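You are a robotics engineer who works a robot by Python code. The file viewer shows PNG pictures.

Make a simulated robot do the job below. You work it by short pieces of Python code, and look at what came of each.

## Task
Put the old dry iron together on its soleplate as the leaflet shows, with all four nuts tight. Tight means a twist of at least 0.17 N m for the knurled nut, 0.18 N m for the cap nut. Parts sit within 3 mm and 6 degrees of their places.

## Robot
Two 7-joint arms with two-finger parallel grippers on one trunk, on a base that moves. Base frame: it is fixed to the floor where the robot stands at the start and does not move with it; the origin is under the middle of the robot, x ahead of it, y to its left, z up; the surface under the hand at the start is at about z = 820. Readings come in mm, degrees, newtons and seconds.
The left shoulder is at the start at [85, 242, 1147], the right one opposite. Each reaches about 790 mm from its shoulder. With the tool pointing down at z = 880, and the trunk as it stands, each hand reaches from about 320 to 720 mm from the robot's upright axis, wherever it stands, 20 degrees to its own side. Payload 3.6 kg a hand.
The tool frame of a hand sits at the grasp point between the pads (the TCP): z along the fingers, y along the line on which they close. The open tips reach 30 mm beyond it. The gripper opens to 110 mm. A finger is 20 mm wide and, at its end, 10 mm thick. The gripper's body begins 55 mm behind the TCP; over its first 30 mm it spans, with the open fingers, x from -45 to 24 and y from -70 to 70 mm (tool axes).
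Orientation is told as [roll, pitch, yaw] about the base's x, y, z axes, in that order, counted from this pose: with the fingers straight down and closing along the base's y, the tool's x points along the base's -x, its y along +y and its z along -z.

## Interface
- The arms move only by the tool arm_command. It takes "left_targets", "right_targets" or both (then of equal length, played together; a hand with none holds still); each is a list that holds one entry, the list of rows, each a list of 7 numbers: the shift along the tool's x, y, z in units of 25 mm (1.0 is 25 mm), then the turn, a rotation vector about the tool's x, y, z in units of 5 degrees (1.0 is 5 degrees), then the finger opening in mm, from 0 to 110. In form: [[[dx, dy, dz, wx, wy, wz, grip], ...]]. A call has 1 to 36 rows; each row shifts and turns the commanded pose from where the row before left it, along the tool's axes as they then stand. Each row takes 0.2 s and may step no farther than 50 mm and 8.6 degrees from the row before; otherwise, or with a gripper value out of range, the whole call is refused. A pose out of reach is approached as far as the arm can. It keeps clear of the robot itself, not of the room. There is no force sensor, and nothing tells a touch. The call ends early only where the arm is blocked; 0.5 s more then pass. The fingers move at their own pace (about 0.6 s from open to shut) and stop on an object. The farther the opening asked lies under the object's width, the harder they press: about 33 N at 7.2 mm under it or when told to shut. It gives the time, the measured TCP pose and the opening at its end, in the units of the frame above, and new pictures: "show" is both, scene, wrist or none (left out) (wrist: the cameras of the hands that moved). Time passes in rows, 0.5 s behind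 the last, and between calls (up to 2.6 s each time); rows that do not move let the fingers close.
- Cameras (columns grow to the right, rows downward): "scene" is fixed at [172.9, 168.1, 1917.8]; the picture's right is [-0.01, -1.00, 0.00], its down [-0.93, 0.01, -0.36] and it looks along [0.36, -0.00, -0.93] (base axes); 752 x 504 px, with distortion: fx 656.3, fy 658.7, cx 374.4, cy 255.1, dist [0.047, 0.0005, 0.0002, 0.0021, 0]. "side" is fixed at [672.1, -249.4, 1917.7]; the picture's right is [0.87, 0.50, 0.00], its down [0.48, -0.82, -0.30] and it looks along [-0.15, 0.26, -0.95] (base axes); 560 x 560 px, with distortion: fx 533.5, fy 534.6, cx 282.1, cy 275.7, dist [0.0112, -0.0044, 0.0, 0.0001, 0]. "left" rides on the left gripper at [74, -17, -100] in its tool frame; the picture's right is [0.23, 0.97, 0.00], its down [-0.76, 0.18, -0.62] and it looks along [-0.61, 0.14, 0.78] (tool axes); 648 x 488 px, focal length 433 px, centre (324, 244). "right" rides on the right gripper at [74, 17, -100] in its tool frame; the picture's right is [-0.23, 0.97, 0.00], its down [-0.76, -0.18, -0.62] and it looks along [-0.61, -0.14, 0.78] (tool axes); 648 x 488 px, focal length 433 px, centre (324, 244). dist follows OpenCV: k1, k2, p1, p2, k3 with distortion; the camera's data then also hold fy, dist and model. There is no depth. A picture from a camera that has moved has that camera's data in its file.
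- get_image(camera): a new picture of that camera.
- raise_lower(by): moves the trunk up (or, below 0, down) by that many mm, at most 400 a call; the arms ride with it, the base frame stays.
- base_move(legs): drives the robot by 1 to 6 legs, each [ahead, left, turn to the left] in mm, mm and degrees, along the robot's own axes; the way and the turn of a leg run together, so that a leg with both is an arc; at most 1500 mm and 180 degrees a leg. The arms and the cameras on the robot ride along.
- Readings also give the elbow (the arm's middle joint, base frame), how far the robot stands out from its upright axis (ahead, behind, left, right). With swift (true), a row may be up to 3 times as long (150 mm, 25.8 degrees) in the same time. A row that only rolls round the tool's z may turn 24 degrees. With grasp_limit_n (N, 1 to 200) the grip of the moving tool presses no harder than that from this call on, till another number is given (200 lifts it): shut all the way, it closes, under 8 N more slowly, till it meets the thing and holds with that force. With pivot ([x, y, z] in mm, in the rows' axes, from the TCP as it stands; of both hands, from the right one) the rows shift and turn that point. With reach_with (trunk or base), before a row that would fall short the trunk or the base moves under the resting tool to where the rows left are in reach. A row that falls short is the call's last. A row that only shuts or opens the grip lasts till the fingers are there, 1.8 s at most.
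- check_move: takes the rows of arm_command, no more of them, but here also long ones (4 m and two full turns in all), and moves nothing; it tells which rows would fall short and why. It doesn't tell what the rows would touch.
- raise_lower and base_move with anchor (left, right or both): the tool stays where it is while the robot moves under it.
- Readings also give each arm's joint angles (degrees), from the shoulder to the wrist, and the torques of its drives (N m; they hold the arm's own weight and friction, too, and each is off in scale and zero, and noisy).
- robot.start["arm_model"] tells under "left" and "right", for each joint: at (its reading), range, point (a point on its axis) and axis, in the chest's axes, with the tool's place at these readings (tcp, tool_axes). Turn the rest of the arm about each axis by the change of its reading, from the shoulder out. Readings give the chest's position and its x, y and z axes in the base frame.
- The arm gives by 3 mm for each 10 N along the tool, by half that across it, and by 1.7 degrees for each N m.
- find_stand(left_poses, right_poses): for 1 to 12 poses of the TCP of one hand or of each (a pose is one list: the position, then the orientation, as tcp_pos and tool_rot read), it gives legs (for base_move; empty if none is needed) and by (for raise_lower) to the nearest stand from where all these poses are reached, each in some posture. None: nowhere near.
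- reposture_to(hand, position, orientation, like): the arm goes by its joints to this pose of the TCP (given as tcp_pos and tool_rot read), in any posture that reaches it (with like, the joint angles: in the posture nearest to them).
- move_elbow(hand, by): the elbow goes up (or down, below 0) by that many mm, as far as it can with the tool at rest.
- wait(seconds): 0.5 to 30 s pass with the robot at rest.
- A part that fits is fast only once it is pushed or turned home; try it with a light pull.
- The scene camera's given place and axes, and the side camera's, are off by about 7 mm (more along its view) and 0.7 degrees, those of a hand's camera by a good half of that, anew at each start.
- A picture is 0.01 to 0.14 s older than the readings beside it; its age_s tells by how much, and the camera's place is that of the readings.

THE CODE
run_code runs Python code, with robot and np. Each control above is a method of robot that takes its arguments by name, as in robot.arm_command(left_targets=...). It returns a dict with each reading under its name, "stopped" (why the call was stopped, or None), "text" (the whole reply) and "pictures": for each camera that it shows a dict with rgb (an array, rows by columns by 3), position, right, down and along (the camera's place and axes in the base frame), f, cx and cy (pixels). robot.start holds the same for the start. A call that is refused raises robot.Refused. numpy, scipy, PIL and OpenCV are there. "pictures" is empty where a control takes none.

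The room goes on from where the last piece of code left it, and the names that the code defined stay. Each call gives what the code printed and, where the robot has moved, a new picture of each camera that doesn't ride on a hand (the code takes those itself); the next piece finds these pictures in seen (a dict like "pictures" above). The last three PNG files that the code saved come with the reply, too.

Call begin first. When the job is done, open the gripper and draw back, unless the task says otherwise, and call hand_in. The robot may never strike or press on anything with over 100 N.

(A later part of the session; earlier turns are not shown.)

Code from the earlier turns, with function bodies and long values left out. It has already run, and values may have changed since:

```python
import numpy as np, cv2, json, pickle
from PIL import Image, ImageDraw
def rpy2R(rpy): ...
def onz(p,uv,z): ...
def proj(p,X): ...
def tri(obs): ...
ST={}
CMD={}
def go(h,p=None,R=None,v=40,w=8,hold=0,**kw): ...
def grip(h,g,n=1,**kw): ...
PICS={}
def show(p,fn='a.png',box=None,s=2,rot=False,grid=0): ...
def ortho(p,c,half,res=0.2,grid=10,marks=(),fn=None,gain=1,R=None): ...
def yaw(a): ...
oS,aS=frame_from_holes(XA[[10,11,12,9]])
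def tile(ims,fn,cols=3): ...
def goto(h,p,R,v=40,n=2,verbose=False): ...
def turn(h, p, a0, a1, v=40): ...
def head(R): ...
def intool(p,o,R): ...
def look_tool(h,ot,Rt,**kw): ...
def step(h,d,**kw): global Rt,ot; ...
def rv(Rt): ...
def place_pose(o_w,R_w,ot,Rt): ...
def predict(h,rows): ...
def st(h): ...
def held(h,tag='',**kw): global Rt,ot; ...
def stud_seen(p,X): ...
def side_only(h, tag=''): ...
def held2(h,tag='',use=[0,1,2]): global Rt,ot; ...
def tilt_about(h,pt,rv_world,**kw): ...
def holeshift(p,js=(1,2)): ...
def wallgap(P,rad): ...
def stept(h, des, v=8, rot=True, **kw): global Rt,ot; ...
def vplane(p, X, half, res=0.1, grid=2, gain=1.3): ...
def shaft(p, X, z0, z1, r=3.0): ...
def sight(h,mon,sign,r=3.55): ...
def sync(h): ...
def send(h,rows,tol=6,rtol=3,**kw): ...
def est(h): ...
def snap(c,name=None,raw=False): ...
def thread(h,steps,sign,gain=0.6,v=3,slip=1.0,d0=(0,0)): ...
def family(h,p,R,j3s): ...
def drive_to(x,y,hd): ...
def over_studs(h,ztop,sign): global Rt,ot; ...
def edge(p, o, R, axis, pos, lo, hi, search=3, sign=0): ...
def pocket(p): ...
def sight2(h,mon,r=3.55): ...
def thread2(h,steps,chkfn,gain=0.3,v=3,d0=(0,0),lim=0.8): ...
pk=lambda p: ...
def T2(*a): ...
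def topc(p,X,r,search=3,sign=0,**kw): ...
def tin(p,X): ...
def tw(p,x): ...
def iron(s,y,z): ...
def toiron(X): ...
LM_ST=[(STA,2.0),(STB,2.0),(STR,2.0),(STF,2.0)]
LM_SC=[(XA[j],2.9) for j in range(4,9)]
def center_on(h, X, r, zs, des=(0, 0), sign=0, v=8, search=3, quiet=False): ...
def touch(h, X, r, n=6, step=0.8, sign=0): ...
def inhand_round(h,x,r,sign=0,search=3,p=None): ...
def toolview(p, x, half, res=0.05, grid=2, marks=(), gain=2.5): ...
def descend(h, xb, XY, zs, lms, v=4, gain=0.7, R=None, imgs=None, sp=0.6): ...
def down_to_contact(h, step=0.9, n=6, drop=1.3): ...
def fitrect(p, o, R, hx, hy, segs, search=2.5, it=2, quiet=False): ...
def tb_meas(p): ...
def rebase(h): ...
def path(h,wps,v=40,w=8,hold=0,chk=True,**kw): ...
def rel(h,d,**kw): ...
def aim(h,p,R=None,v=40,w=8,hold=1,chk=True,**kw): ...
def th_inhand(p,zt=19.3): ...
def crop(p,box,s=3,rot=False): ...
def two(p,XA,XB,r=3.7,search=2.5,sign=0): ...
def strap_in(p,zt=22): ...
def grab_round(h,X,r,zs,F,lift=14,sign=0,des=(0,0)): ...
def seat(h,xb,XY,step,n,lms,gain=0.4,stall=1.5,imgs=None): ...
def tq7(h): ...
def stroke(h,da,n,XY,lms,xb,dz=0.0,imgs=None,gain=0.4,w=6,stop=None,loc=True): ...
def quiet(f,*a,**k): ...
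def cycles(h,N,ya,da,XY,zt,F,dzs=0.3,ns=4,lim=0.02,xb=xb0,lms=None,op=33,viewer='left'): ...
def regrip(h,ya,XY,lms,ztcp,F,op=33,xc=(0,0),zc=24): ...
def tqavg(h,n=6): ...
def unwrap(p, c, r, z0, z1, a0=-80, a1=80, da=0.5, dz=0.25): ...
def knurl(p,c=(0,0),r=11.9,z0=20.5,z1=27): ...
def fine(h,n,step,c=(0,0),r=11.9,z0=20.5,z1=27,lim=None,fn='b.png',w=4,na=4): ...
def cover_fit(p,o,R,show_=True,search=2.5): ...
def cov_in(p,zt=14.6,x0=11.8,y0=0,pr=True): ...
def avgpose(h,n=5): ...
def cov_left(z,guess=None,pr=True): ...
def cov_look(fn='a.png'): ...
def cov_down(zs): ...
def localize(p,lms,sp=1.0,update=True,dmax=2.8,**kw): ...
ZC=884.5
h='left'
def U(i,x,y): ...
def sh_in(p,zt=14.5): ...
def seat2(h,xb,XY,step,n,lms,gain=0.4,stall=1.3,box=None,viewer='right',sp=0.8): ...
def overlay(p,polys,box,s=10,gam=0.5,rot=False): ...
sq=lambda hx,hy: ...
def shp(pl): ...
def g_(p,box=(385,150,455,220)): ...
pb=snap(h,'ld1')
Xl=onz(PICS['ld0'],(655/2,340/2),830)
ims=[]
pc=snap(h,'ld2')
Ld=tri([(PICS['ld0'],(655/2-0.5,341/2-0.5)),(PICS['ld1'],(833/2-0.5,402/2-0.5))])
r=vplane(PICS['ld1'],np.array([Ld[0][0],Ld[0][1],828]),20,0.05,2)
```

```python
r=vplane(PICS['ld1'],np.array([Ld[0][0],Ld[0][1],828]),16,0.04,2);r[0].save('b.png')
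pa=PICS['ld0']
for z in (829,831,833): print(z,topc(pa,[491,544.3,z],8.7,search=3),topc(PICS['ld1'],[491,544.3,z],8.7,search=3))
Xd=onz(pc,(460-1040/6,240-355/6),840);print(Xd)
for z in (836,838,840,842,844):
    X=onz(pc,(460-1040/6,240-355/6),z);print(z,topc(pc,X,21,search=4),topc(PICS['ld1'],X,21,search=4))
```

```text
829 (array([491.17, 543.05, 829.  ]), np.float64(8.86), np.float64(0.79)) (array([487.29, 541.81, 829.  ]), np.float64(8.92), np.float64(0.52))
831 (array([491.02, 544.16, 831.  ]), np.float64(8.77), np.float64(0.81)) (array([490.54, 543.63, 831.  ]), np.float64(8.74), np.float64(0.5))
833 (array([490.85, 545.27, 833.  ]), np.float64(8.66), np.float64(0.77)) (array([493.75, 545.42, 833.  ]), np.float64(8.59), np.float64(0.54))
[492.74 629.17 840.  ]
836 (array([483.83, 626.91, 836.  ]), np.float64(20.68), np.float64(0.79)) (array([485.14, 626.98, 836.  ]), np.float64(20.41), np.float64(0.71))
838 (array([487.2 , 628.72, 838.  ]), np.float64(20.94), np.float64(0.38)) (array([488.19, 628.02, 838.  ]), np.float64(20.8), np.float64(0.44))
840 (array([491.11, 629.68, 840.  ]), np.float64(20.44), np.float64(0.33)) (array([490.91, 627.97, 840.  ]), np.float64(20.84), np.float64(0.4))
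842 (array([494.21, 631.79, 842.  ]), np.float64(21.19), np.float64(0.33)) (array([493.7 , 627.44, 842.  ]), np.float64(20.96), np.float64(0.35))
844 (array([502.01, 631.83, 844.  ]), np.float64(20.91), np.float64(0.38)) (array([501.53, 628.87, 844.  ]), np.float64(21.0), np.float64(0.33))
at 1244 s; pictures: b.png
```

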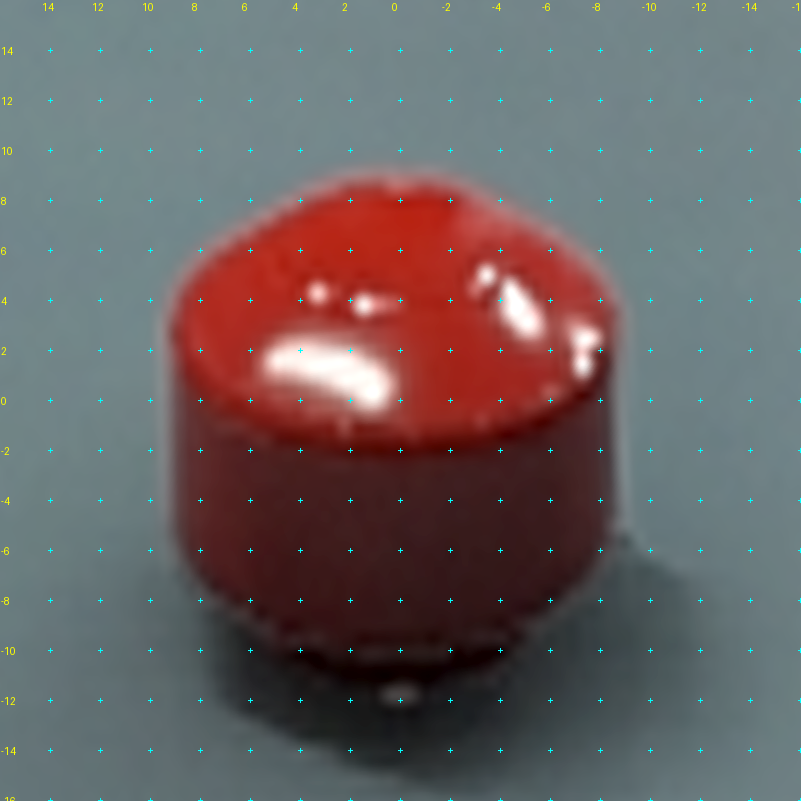

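```python
aim(h,[520,580,900],rpy2R([0,-10,-130]),v=25)
grip(h,30)
aim(h,[491,544.3,890],yaw(-96),v=25)
X,p=center_on(h,[491,544.2,831],8.8,[45,33,23.2],v=8)
a=tin(p,X);print(a,ST[h+'_joint torques'][:4])
if np.hypot(a[0],a[1])>0.5:
    go(h,CMD[h][0]+0.7*(p['tcp'][1]@np.r_[a[:2],0]),v=3,hold=1,chk=False);p=snap(h);X=topc(p,X,8.8,search=2)[0];print(tin(p,X))
grip(h,0,2,grasp_limit_n=20)
p0=snap(h);st(h)
rel(h,[0,0,14],v=5,hold=1,chk=False)
p1=snap(h,'le2');st(h)
for q in (p0,p1): print(inhand_round(h,[0,0,23],8.8,p=q,search=2))
tile([crop(p0,(260,120,400,250),6),crop(p1,(260,120,400,250),6)],'a.png',2)
```

```text
top [491.08 545.01 831.  ] 8.74 0.81 in tool [ 0.93  0.97 45.  ]
 top [491.   544.33 831.  ] 8.96 0.75 in tool [-0.85 -0.32 33.39]
 top [491.03 544.61 831.  ] 8.94 0.71 in tool [ 0.59  0.15 23.39]
[ 0.59  0.15 23.39] [6.26, 0.62, 9.66, 0.55]
[-0.46 -0.17 23.7 ]
left t 1255.3 pos [491.2, 545.9, 855.2] rot [-0.3, 0.1, -96.3] open 16.5 cmd [491.22 544.01 853.03] J [97, 82, -104, 102, 111, -87, -47] elbowgap 116
left t 1256.3 pos [492.2, 544.0, 868.6] rot [-0.3, 0.1, -96.3] open 17.0 cmd [491.22 544.01 867.03] J [101, 82, -106, 102, 112, -88, -46] elbowgap 120
(array([-0.76,  0.36, 23.  ]), np.float64(8.75), np.float64(0.5))
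(array([-0.94,  0.57, 23.  ]), np.float64(8.61), np.float64(0.52))
at 1256 s; pictures: scene, side, a.png
```

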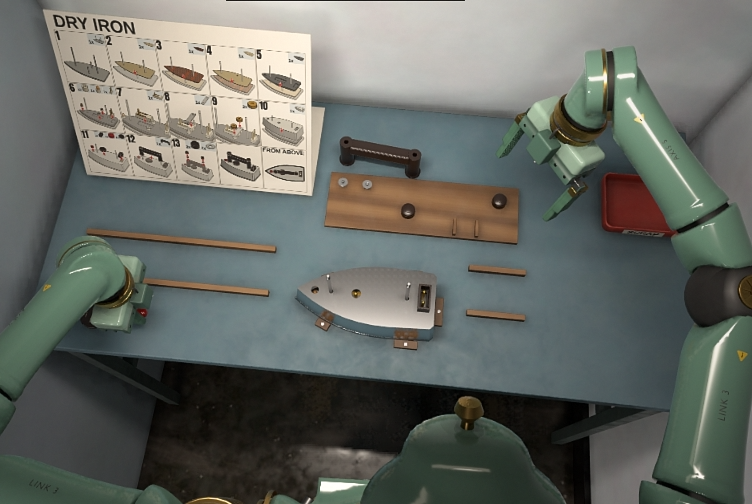

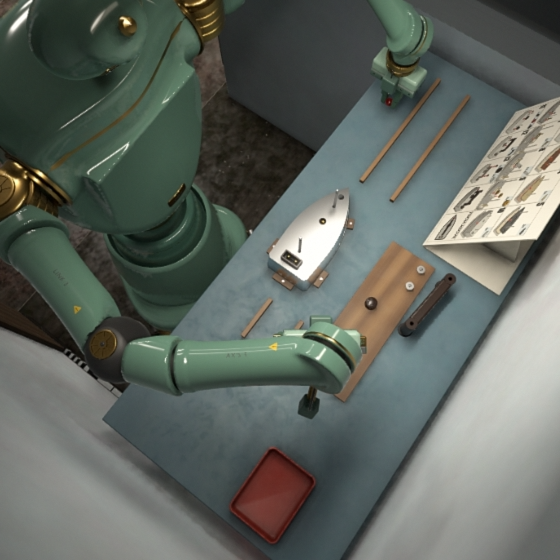

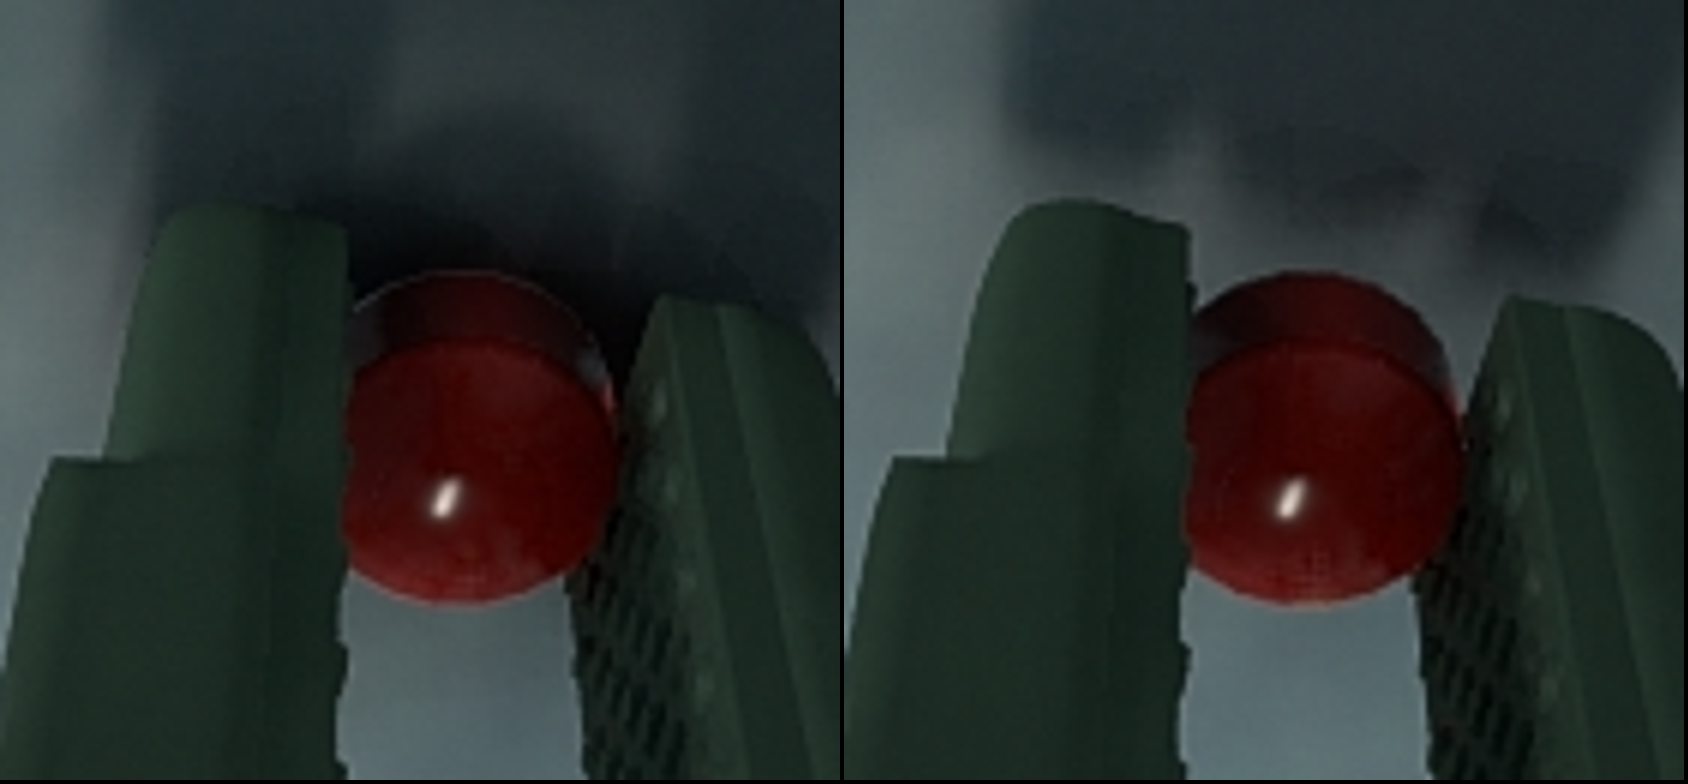

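```python
xbL=np.array([-0.7,0.4,35.4])
LMF=[(iron(111,0,ZC),6.35),(iron(42,0,ZC),7.6),LM_ST[3]]+LM_SC[:2]
aim(h,[500,500,1020],yaw(-96),v=35)
aim(h,iron(111.7,0,1020),yaw(aS-180),v=35)
aim(h,iron(111.7,0,975),yaw(aS-180),v=15)
p,n=localize(snap(h),LMF,fn='b.png')
print([(toiron(a[0]),a[1],a[2]) for a in (topc(p,iron(111,0,ZC),6.3,search=2),)])
ims=[]
p=descend(h,xbL,iron(111,0,0),[920,903,893,887.5],LMF,v=8,gain=0.6,imgs=ims)
for q in ims: a=topc(q,iron(111,0,ZC),6.35,search=1.5);print(toiron(a[0]),a[1:],tin(q,a[0]))
localize(snap(h),LMF,fn='c.png',update=False)
show(p,'a.png',box=(170,0,480,330),s=4);st(h)
```

```text
localize n 3 d [ 0.06 -0.8  -0.02] [-0.07  0.03 -0.  ] px 1.23
[(array([110.38,   0.08, 884.5 ]), np.float64(6.33), np.float64(0.9))]
 z 920.4 (asked 920.0) n4 xy off [-0.43 -0.53] tq [10.69, -0.35, 9.91, -0.64]
 z 902.9 (asked 903.0) n2 xy off [ 0.38 -0.26] tq [10.99, -0.84, 9.84, -0.63]
 z 893.2 (asked 893.0) n2 xy off [-0.16 -0.3 ] tq [10.81, -0.2, 9.72, -0.17]
 z 887.1 (asked 887.5) n2 xy off [-0.46 -0.18] tq [10.99, -0.19, 9.78, 0.02]
[110.33   0.18 884.5 ] (np.float64(6.36), np.float64(0.9)) [-0.73  0.67 71.34]
[110.19   0.15 884.5 ] (np.float64(6.38), np.float64(0.69)) [-1.27 -0.1  53.84]
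[110.27   0.11 884.5 ] (np.float64(6.44), np.float64(0.5)) [-1.1   0.44 44.09]
[109.55   0.72 884.5 ] (np.float64(6.56), np.float64(0.29)) [-1.92  0.12 37.99]
 localize n 2 d [-0.05 -0.07 -0.16] [0.   0.01 0.01] px 0.1
left t 1264.6 pos [516.2, 250.4, 922.4] rot [-0.2, -0.1, -96.2] open 17.0 cmd [515.14 251.96 922.31] J [106, 44, -102, 112, 120, -97, 5] elbowgap 224
at 1265 s; pictures: scene, side, b.png, c.png, a.png
```

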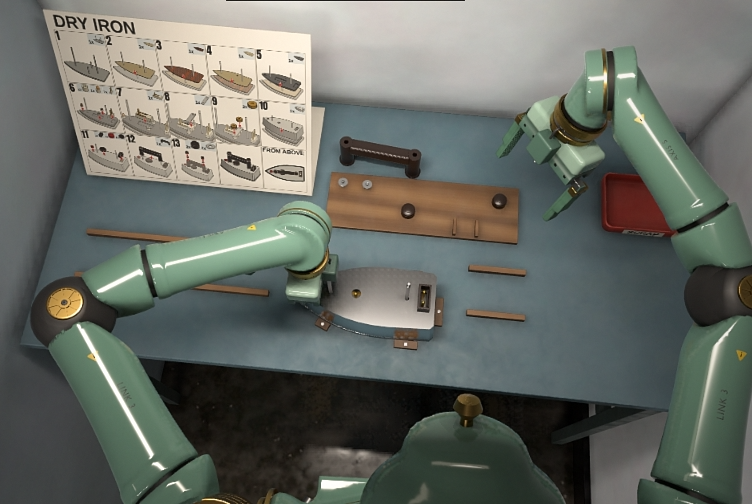

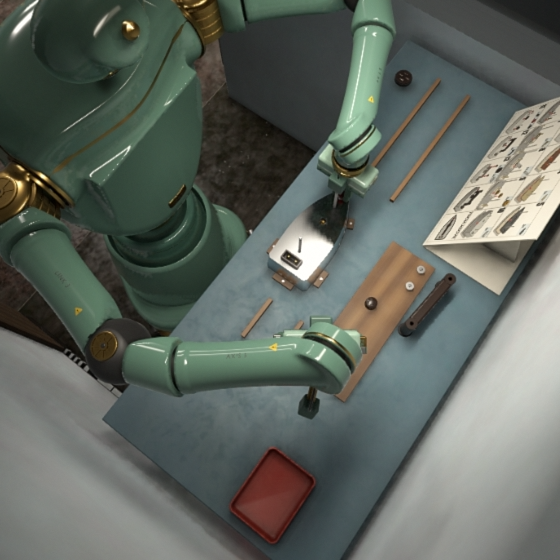

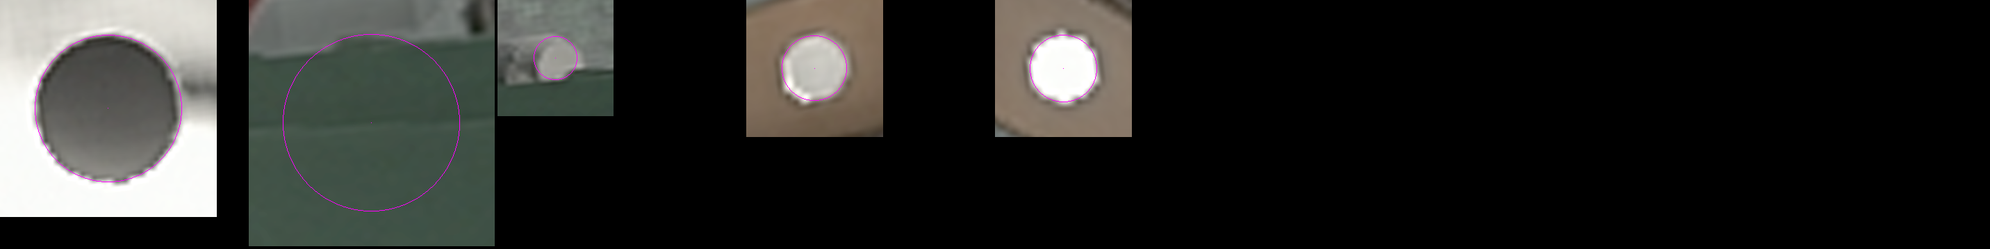

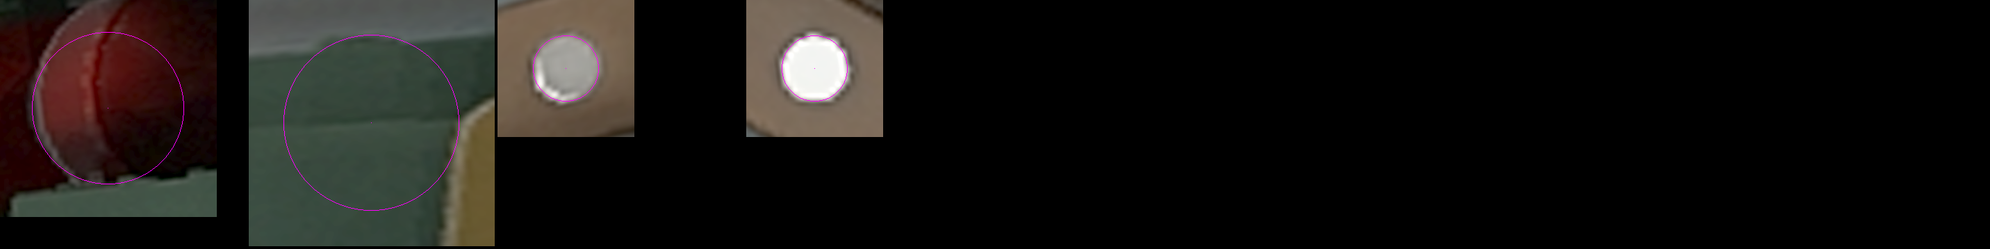

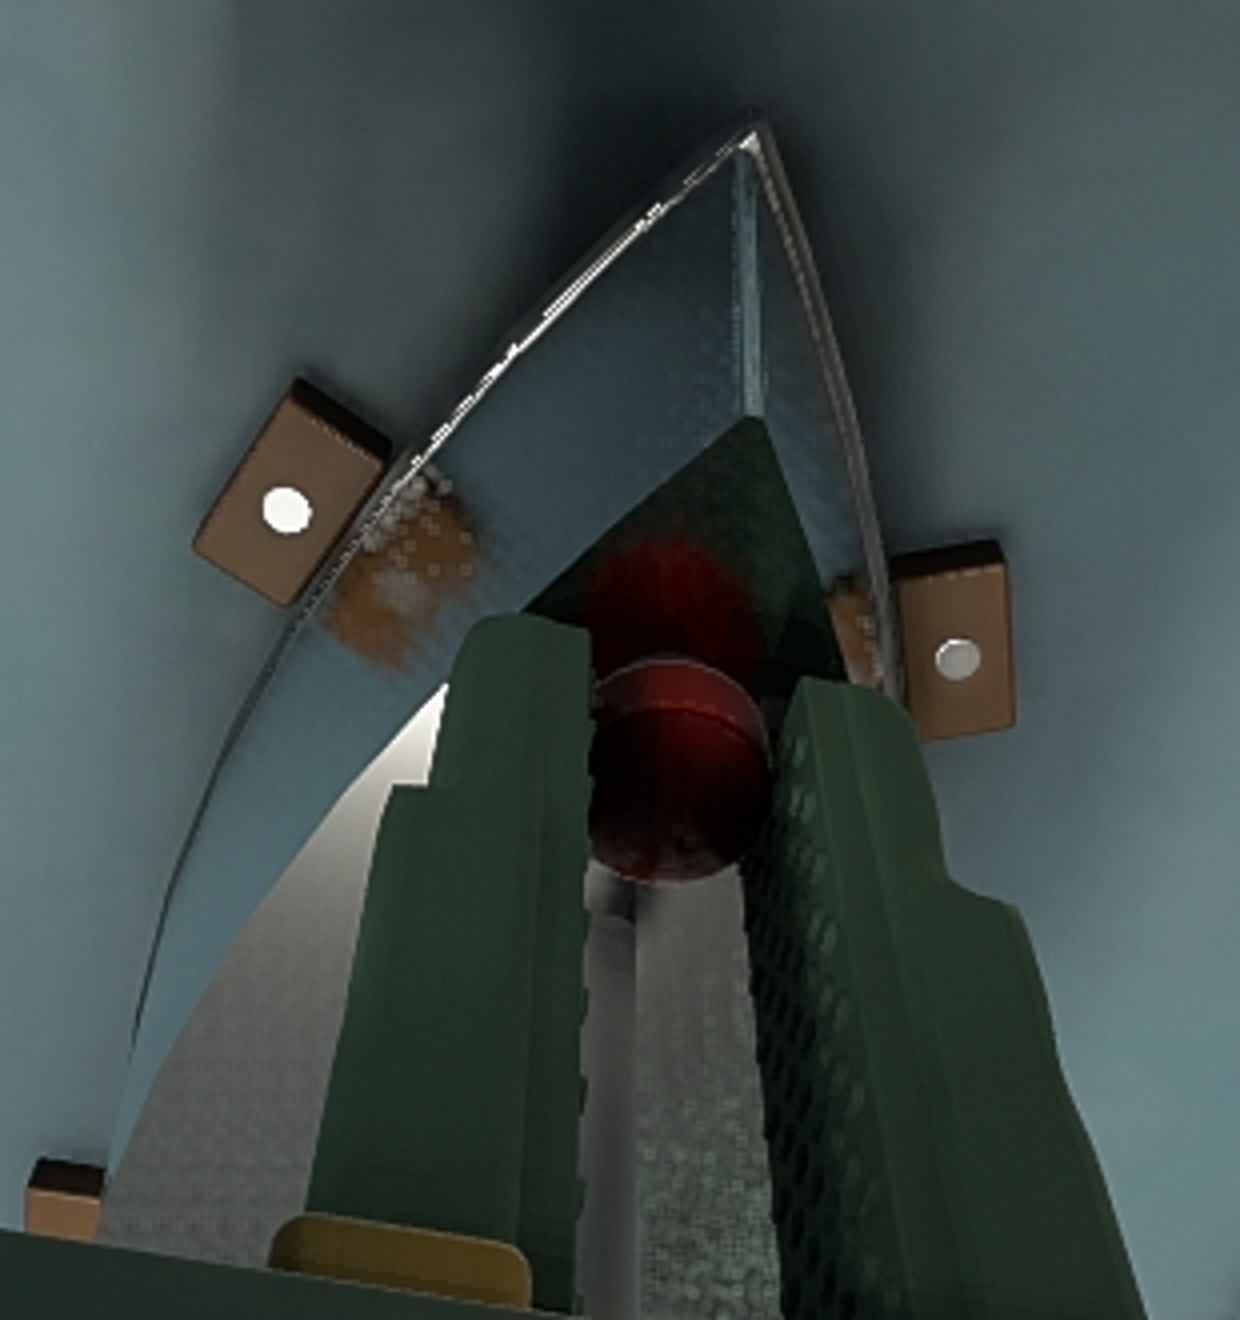

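```python
XL=iron(110.2,0.15,0)
p=descend(h,xbL,XL,[886.3],LM_SC[:2],v=4,gain=0.7)
out=seat2(h,xbL,XL,1.0,8,LM_SC[:2],stall=1.4)
print(inhand_round(h,[-0.7,0.4,23.6],8.8,p=out[-1][0],search=2))
tile([crop(o[0],(270,120,400,240),3) for o in out],'a.png',4)
```

```text
z 886.4 (asked 886.3) n2 xy off [0.29 0.51] tq [10.88, -0.77, 9.77, -0.5]
 z 885.7 lag 0.3 n2 sy [ 0.63 -0.89] read 921.0 tq [10.81, -0.65, 9.91, -0.47]
 z 884.7 lag 0.2 n2 sy [-0.37 -0.33] read 919.2 tq [10.78, -0.75, 9.74, -0.27]
 z 884.0 lag 0.5 n2 sy [0.37 0.1 ] read 919.4 tq [10.69, -0.13, 9.81, 0.04]
 z 882.9 lag 0.4 n2 sy [0.08 0.13] read 918.5 tq [10.76, -0.09, 9.9, -0.39]
 z 882.0 lag 0.5 n2 sy [0.08 0.11] read 918.1 tq [10.77, -0.08, 9.69, 0.08]
 z 880.8 lag 0.4 n2 sy [-0.08  0.05] read 915.5 tq [10.77, -0.06, 9.62, 0.07]
 z 880.4 lag 0.9 n2 sy [-0.09  0.35] read 916.9 tq [10.66, -0.11, 9.51, 0.29]
 z 879.1 lag 0.7 n2 sy [-0.09 -0.11] read 914.6 tq [10.91, -0.48, 9.16, -0.04]
(array([-0.1 ,  1.76, 23.6 ]), np.float64(8.98), np.float64(0.23))
at 1270 s; pictures: scene, side, a.png
```

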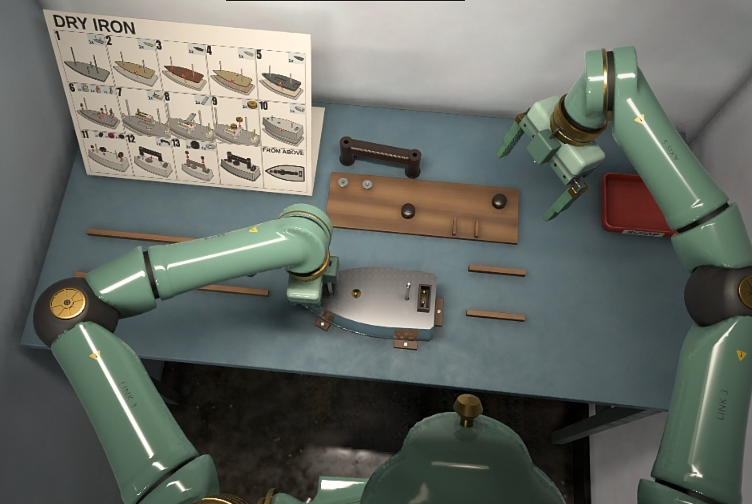

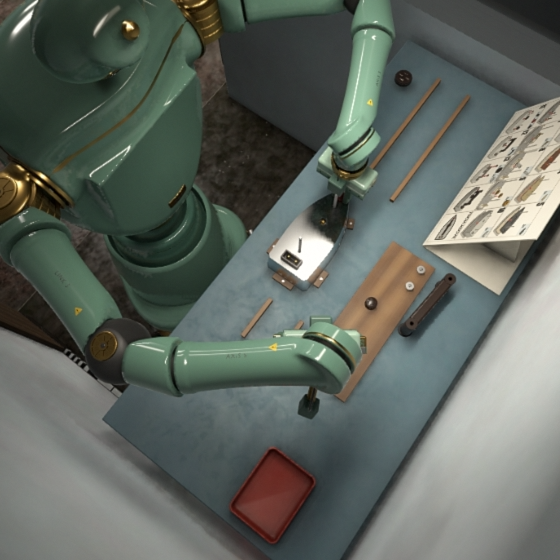

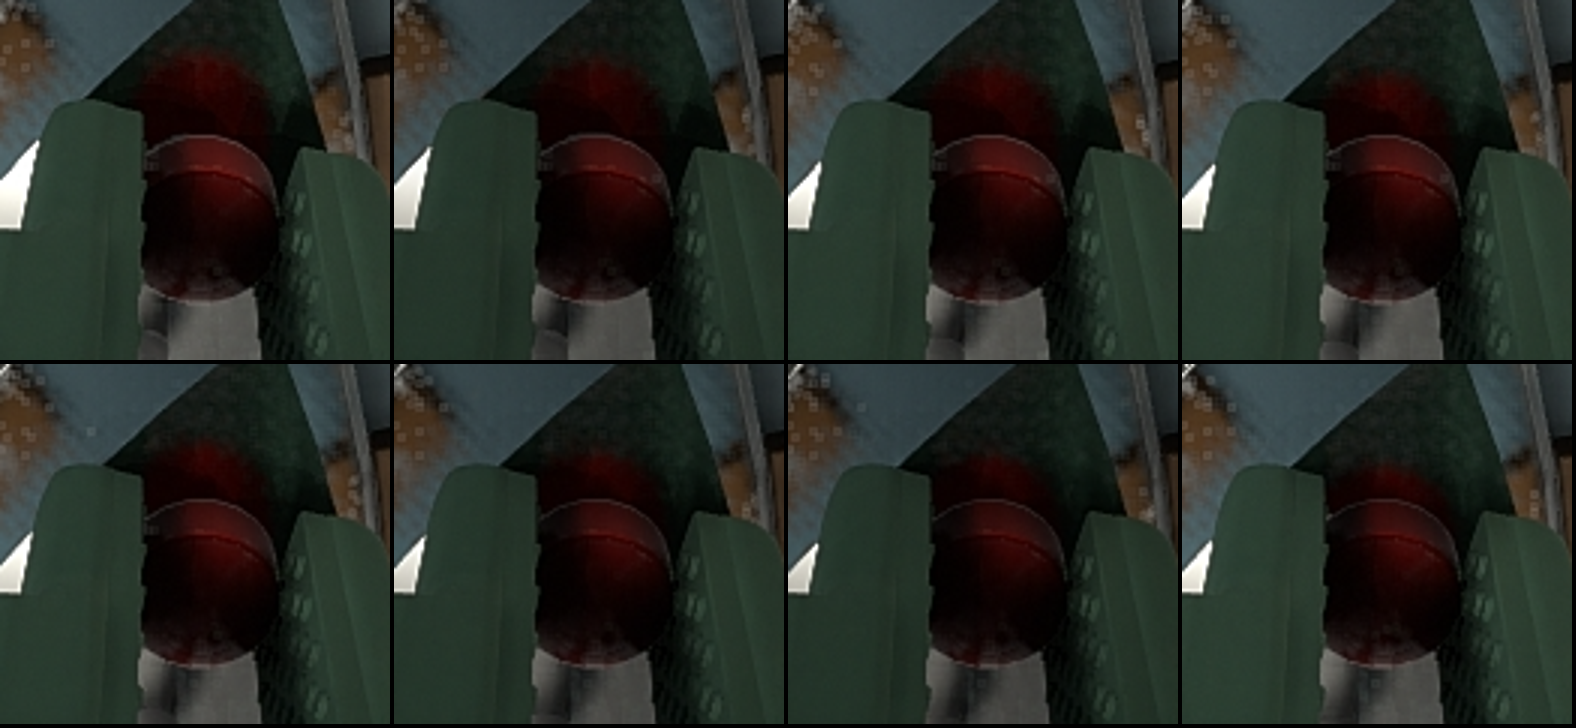

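```python
out=seat2(h,xbL,XL,0.8,1,LM_SC[:2],stall=1.4)
grip(h,27,2);rebase(h)
rel(h,[0,0,35],v=10,hold=1,chk=False)
p,n=localize(snap(h,'le5'),LM_SC[:2])
for z in (891,892.5,894): a=topc(p,iron(110.2,0,z),8.8,search=2);print(toiron(a[0]),a[1:])
show(p,'a.png',box=(200,0,460,250),s=4)
rel(h,[0,0,70],v=25,hold=1,chk=False)
show(snap('right'),'c.png',box=(280,230,360,310),s=10,rot=True)
grip(h,100)
aim(h,[600,330,1010],yaw(-50),v=35)
aim(h,[660,330,935],rpy2R([0,-12,0]),v=30)
p=snap(h,'lfA');show(p,'b.png',s=3,box=(100,100,600,350),rot=True);st(h)
```

```text
z 878.9 lag 0.6 n2 sy [-0.48 -0.22] read 914.6 tq [10.68, 0.07, 9.28, -0.41]
 localize n 2 d [-0.28 -0.1  -0.41] [-0.  0. -0.] px 0.09
[109.56   0.2  891.  ] (np.float64(8.93), np.float64(0.58))
[110.31   0.43 892.5 ] (np.float64(8.84), np.float64(0.58))
[111.02   0.64 894.  ] (np.float64(8.75), np.float64(0.58))
left t 1278.3 pos [660.7, 329.4, 934.8] rot [-0.2, -11.9, 0.2] open 99.6 cmd [660.61 329.7  935.91] J [115, 42, -114, 86, 115, -79, 69] elbowgap 228
at 1278 s; pictures: scene, side, a.png, c.png, b.png
```

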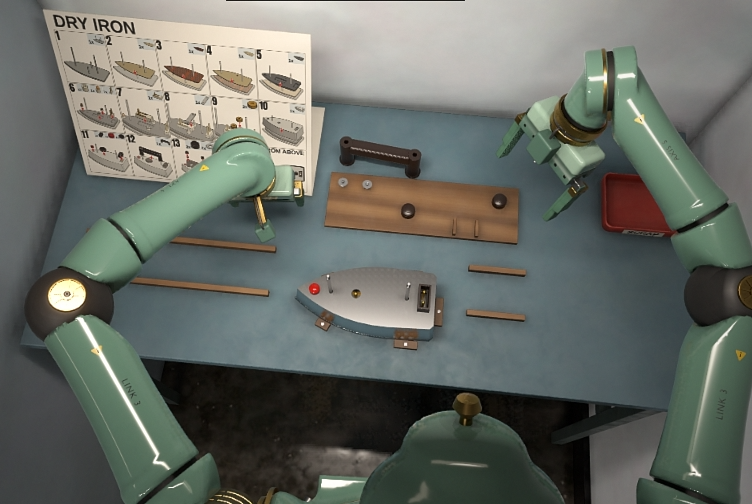

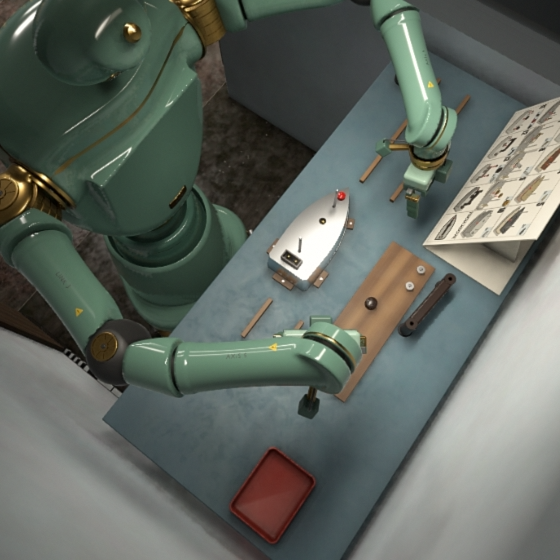

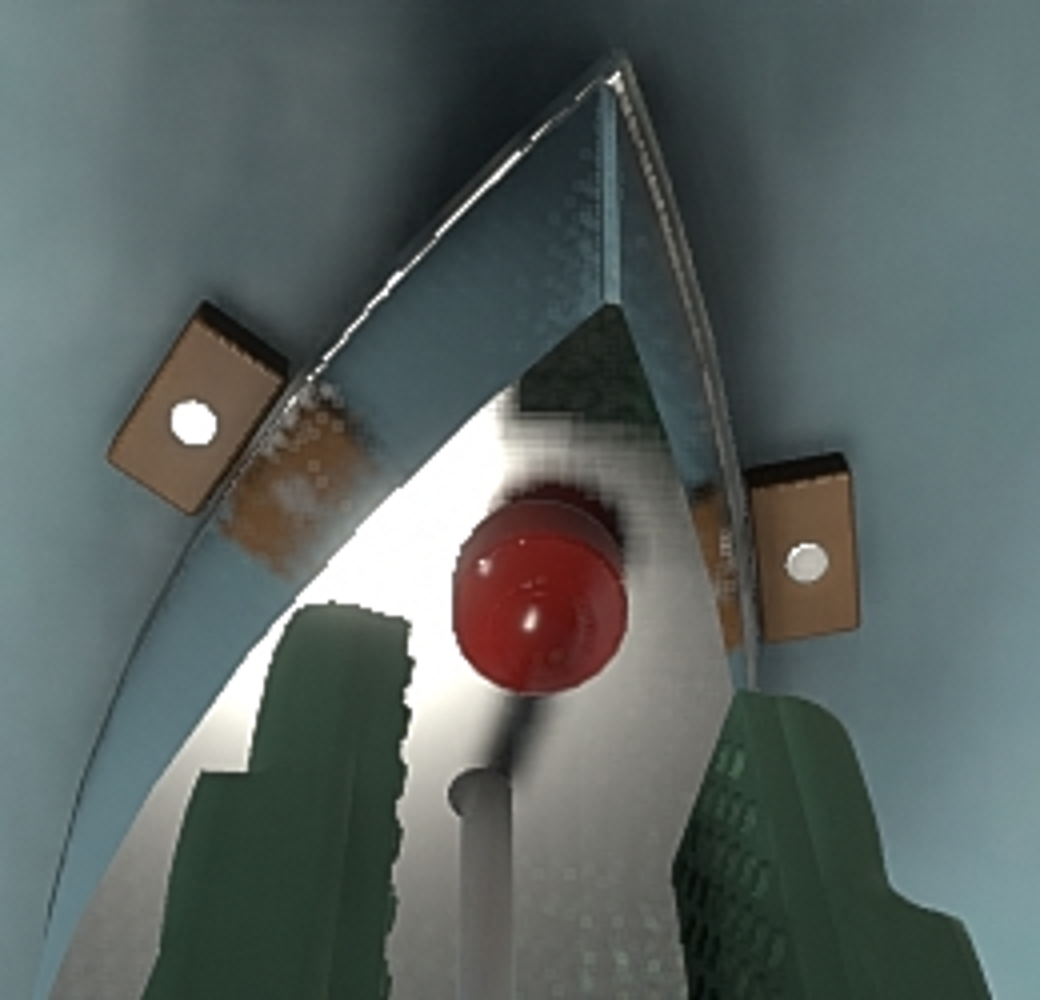

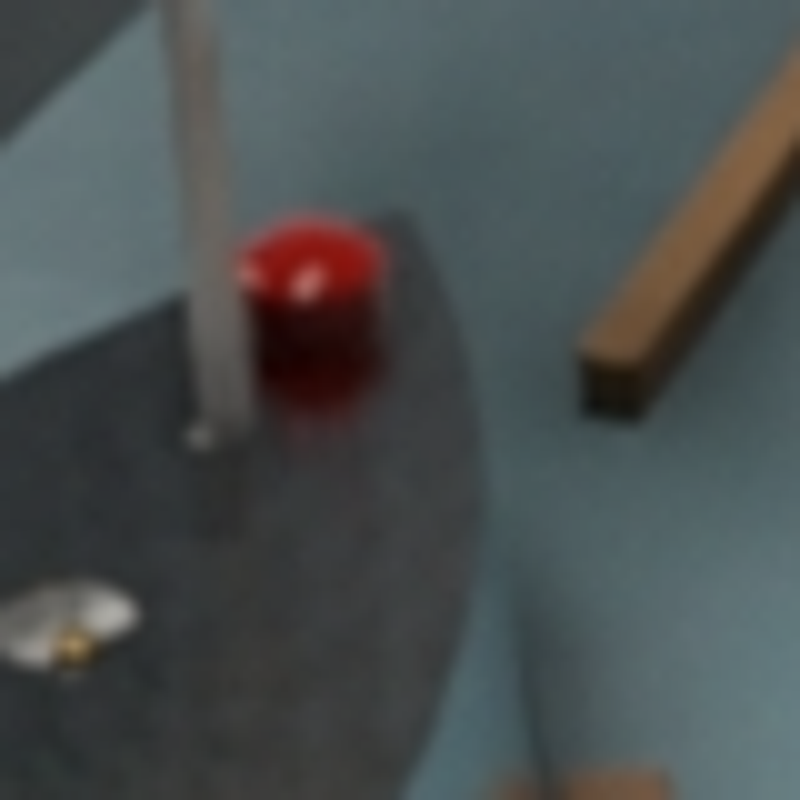

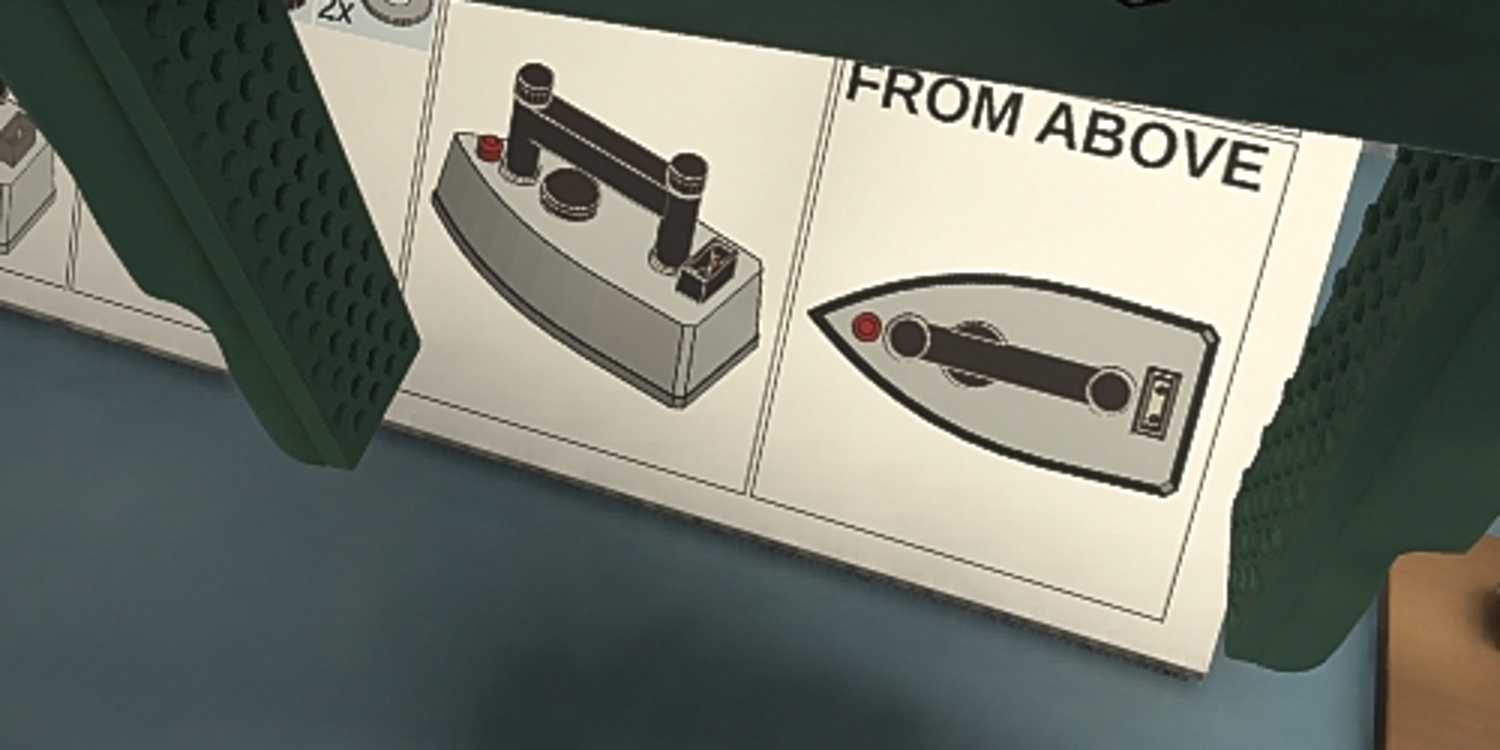

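```python
aim(h,[600,450,960],yaw(10),v=35)
grip(h,56)
aim(h,[488,628,920],yaw(84),v=35);st(h)
pa=snap(h,'di0')
aim(h,[488,628,890],yaw(84),v=20)
pb=snap(h,'di1');st(h)
for z in (836,838,840):
    print(z,topc(pa,[488,628,z],20.7,search=4),topc(pb,[488,628,z],20.7,search=4))
ortho(pb,[488,628,838],32,res=0.07,grid=5,fn='a.png',gain=3)
show(pb,'b.png',s=2)
```

```text
left t 1284.4 pos [487.8, 628.9, 918.5] rot [-0.3, 0.1, 84.0] open 56.7 cmd [486.45 628.06 920.19] J [124, 88, -122, 92, 121, -98, 121] elbowgap 114
left t 1285.3 pos [488.8, 628.7, 889.6] rot [0.1, 0.1, 83.9] open 56.7 cmd [488. 628. 890.] J [120, 86, -124, 91, 118, -91, 118] elbowgap 116
836 (array([488.67, 628.25, 836.  ]), np.float64(21.06), np.float64(0.58)) (array([488.57, 629.8 , 836.  ]), np.float64(20.47), np.float64(0.69))
838 (array([488.82, 627.41, 838.  ]), np.float64(20.86), np.float64(0.62)) (array([488.95, 628.02, 838.  ]), np.float64(20.87), np.float64(0.58))
840 (array([488.95, 626.6 , 840.  ]), np.float64(20.61), np.float64(0.65)) (array([489.09, 627.01, 840.  ]), np.float64(20.59), np.float64(0.58))
at 1285 s; pictures: scene, side, a.png, b.png
```

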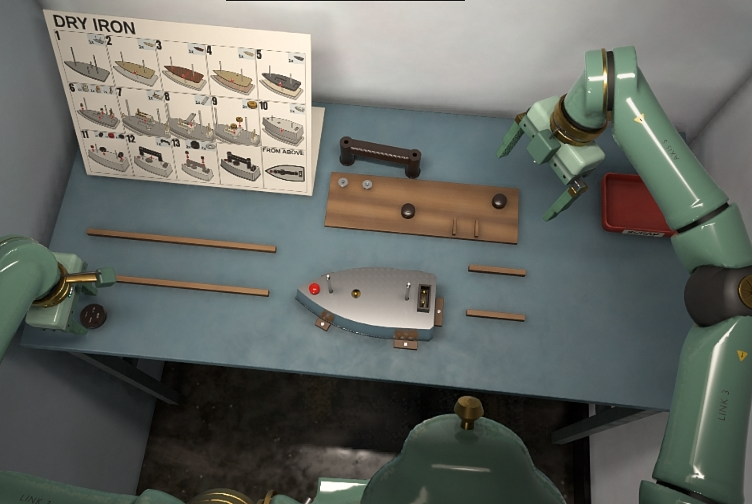

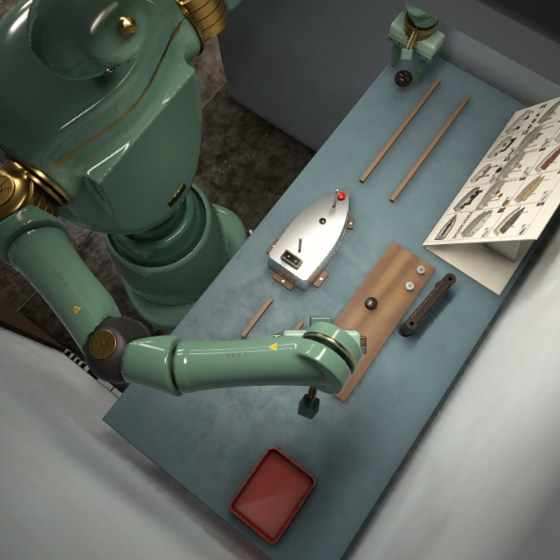

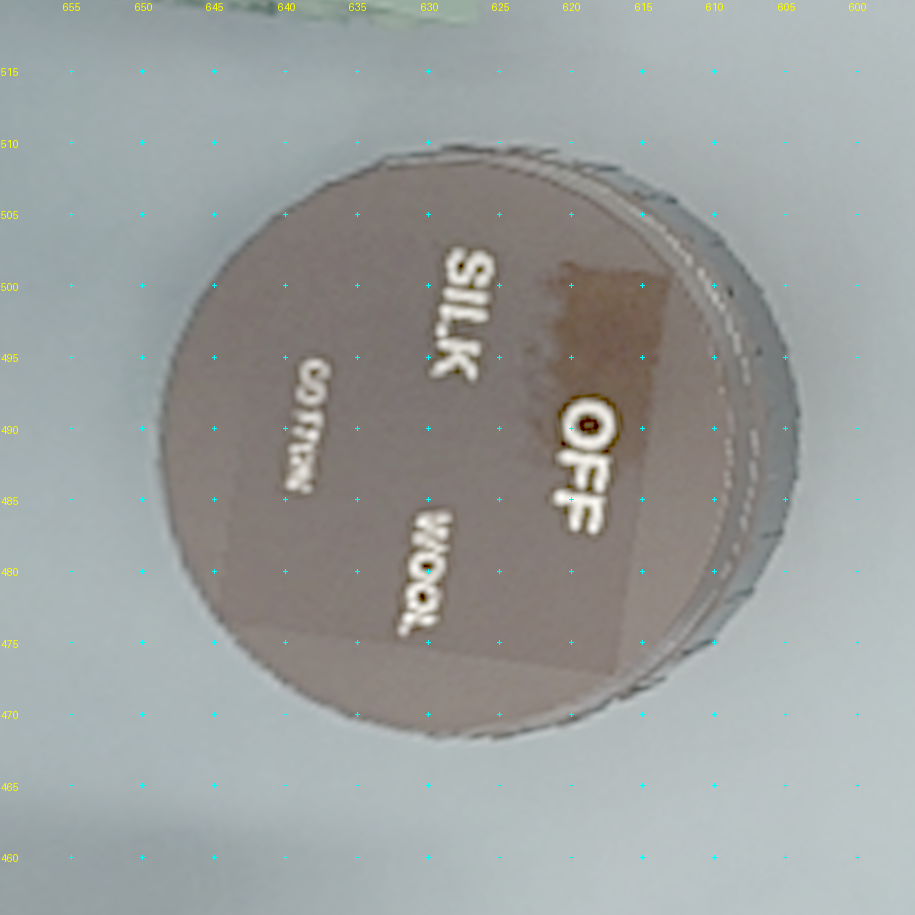

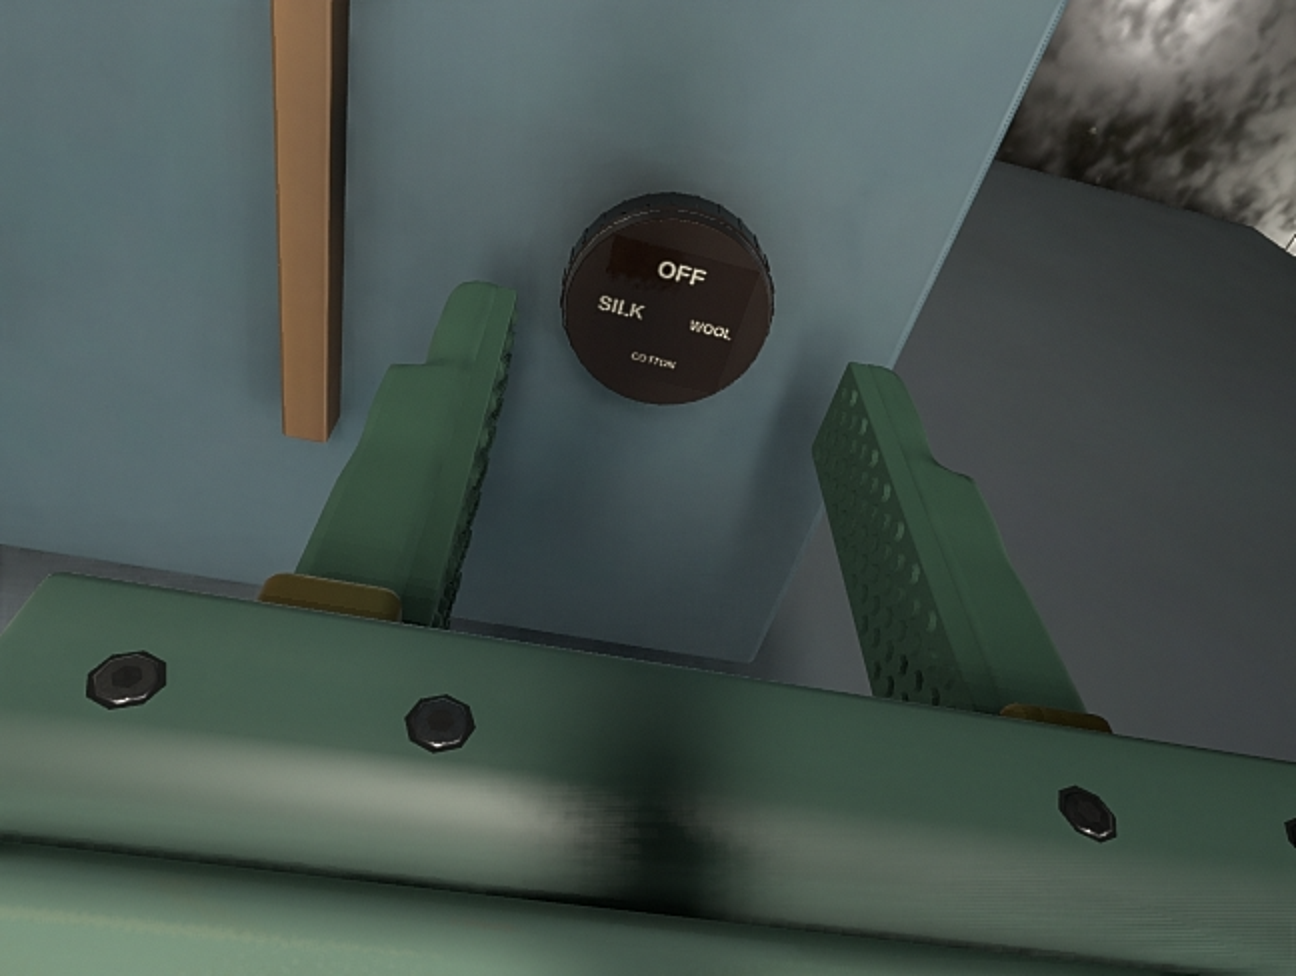

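```python
import inspect
p=snap('left'); show(p,'a.png')
print(st('left') if True else '')
```

```text
left t 1285.3 pos [488.8, 628.7, 889.6] rot [0.1, 0.1, 83.9] open 56.7 cmd [488. 628. 890.] J [120, 86, -124, 91, 118, -91, 118] elbowgap 116
None
at 1285 s; pictures: a.png
```

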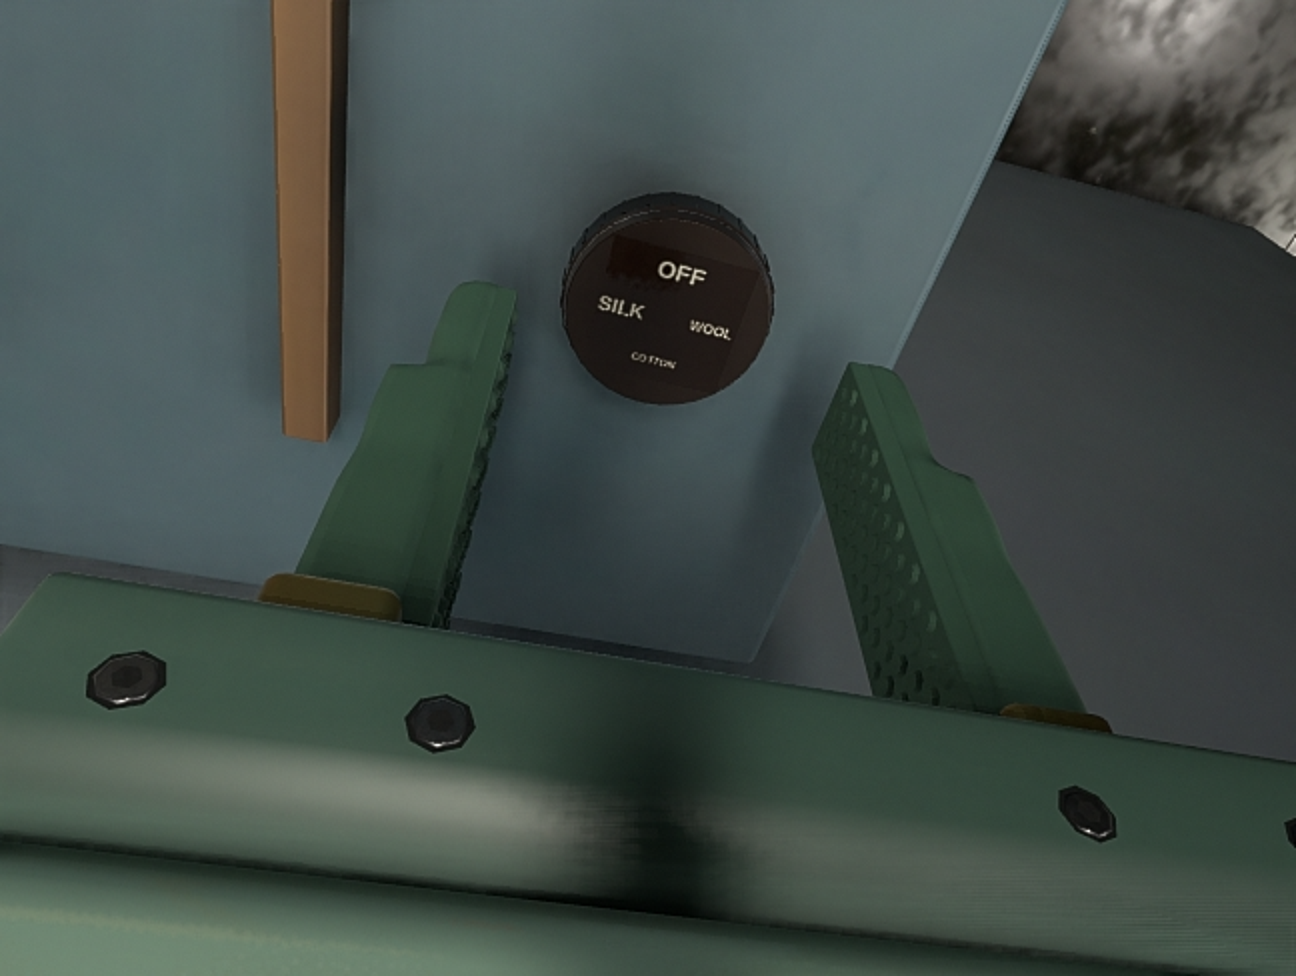

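```python
show(PICS['lf11'],'a.png');show(PICS['lfA'],'b.png')
p=snap('left');print(topc(p,np.array([488.8,628.5,838.5]),20,search=2))
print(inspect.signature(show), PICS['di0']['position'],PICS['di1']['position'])
```

```text
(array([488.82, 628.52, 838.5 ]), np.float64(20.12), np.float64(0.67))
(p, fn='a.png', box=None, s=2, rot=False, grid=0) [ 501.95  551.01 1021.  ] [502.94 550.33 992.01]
at 1285 s; pictures: a.png, b.png
```

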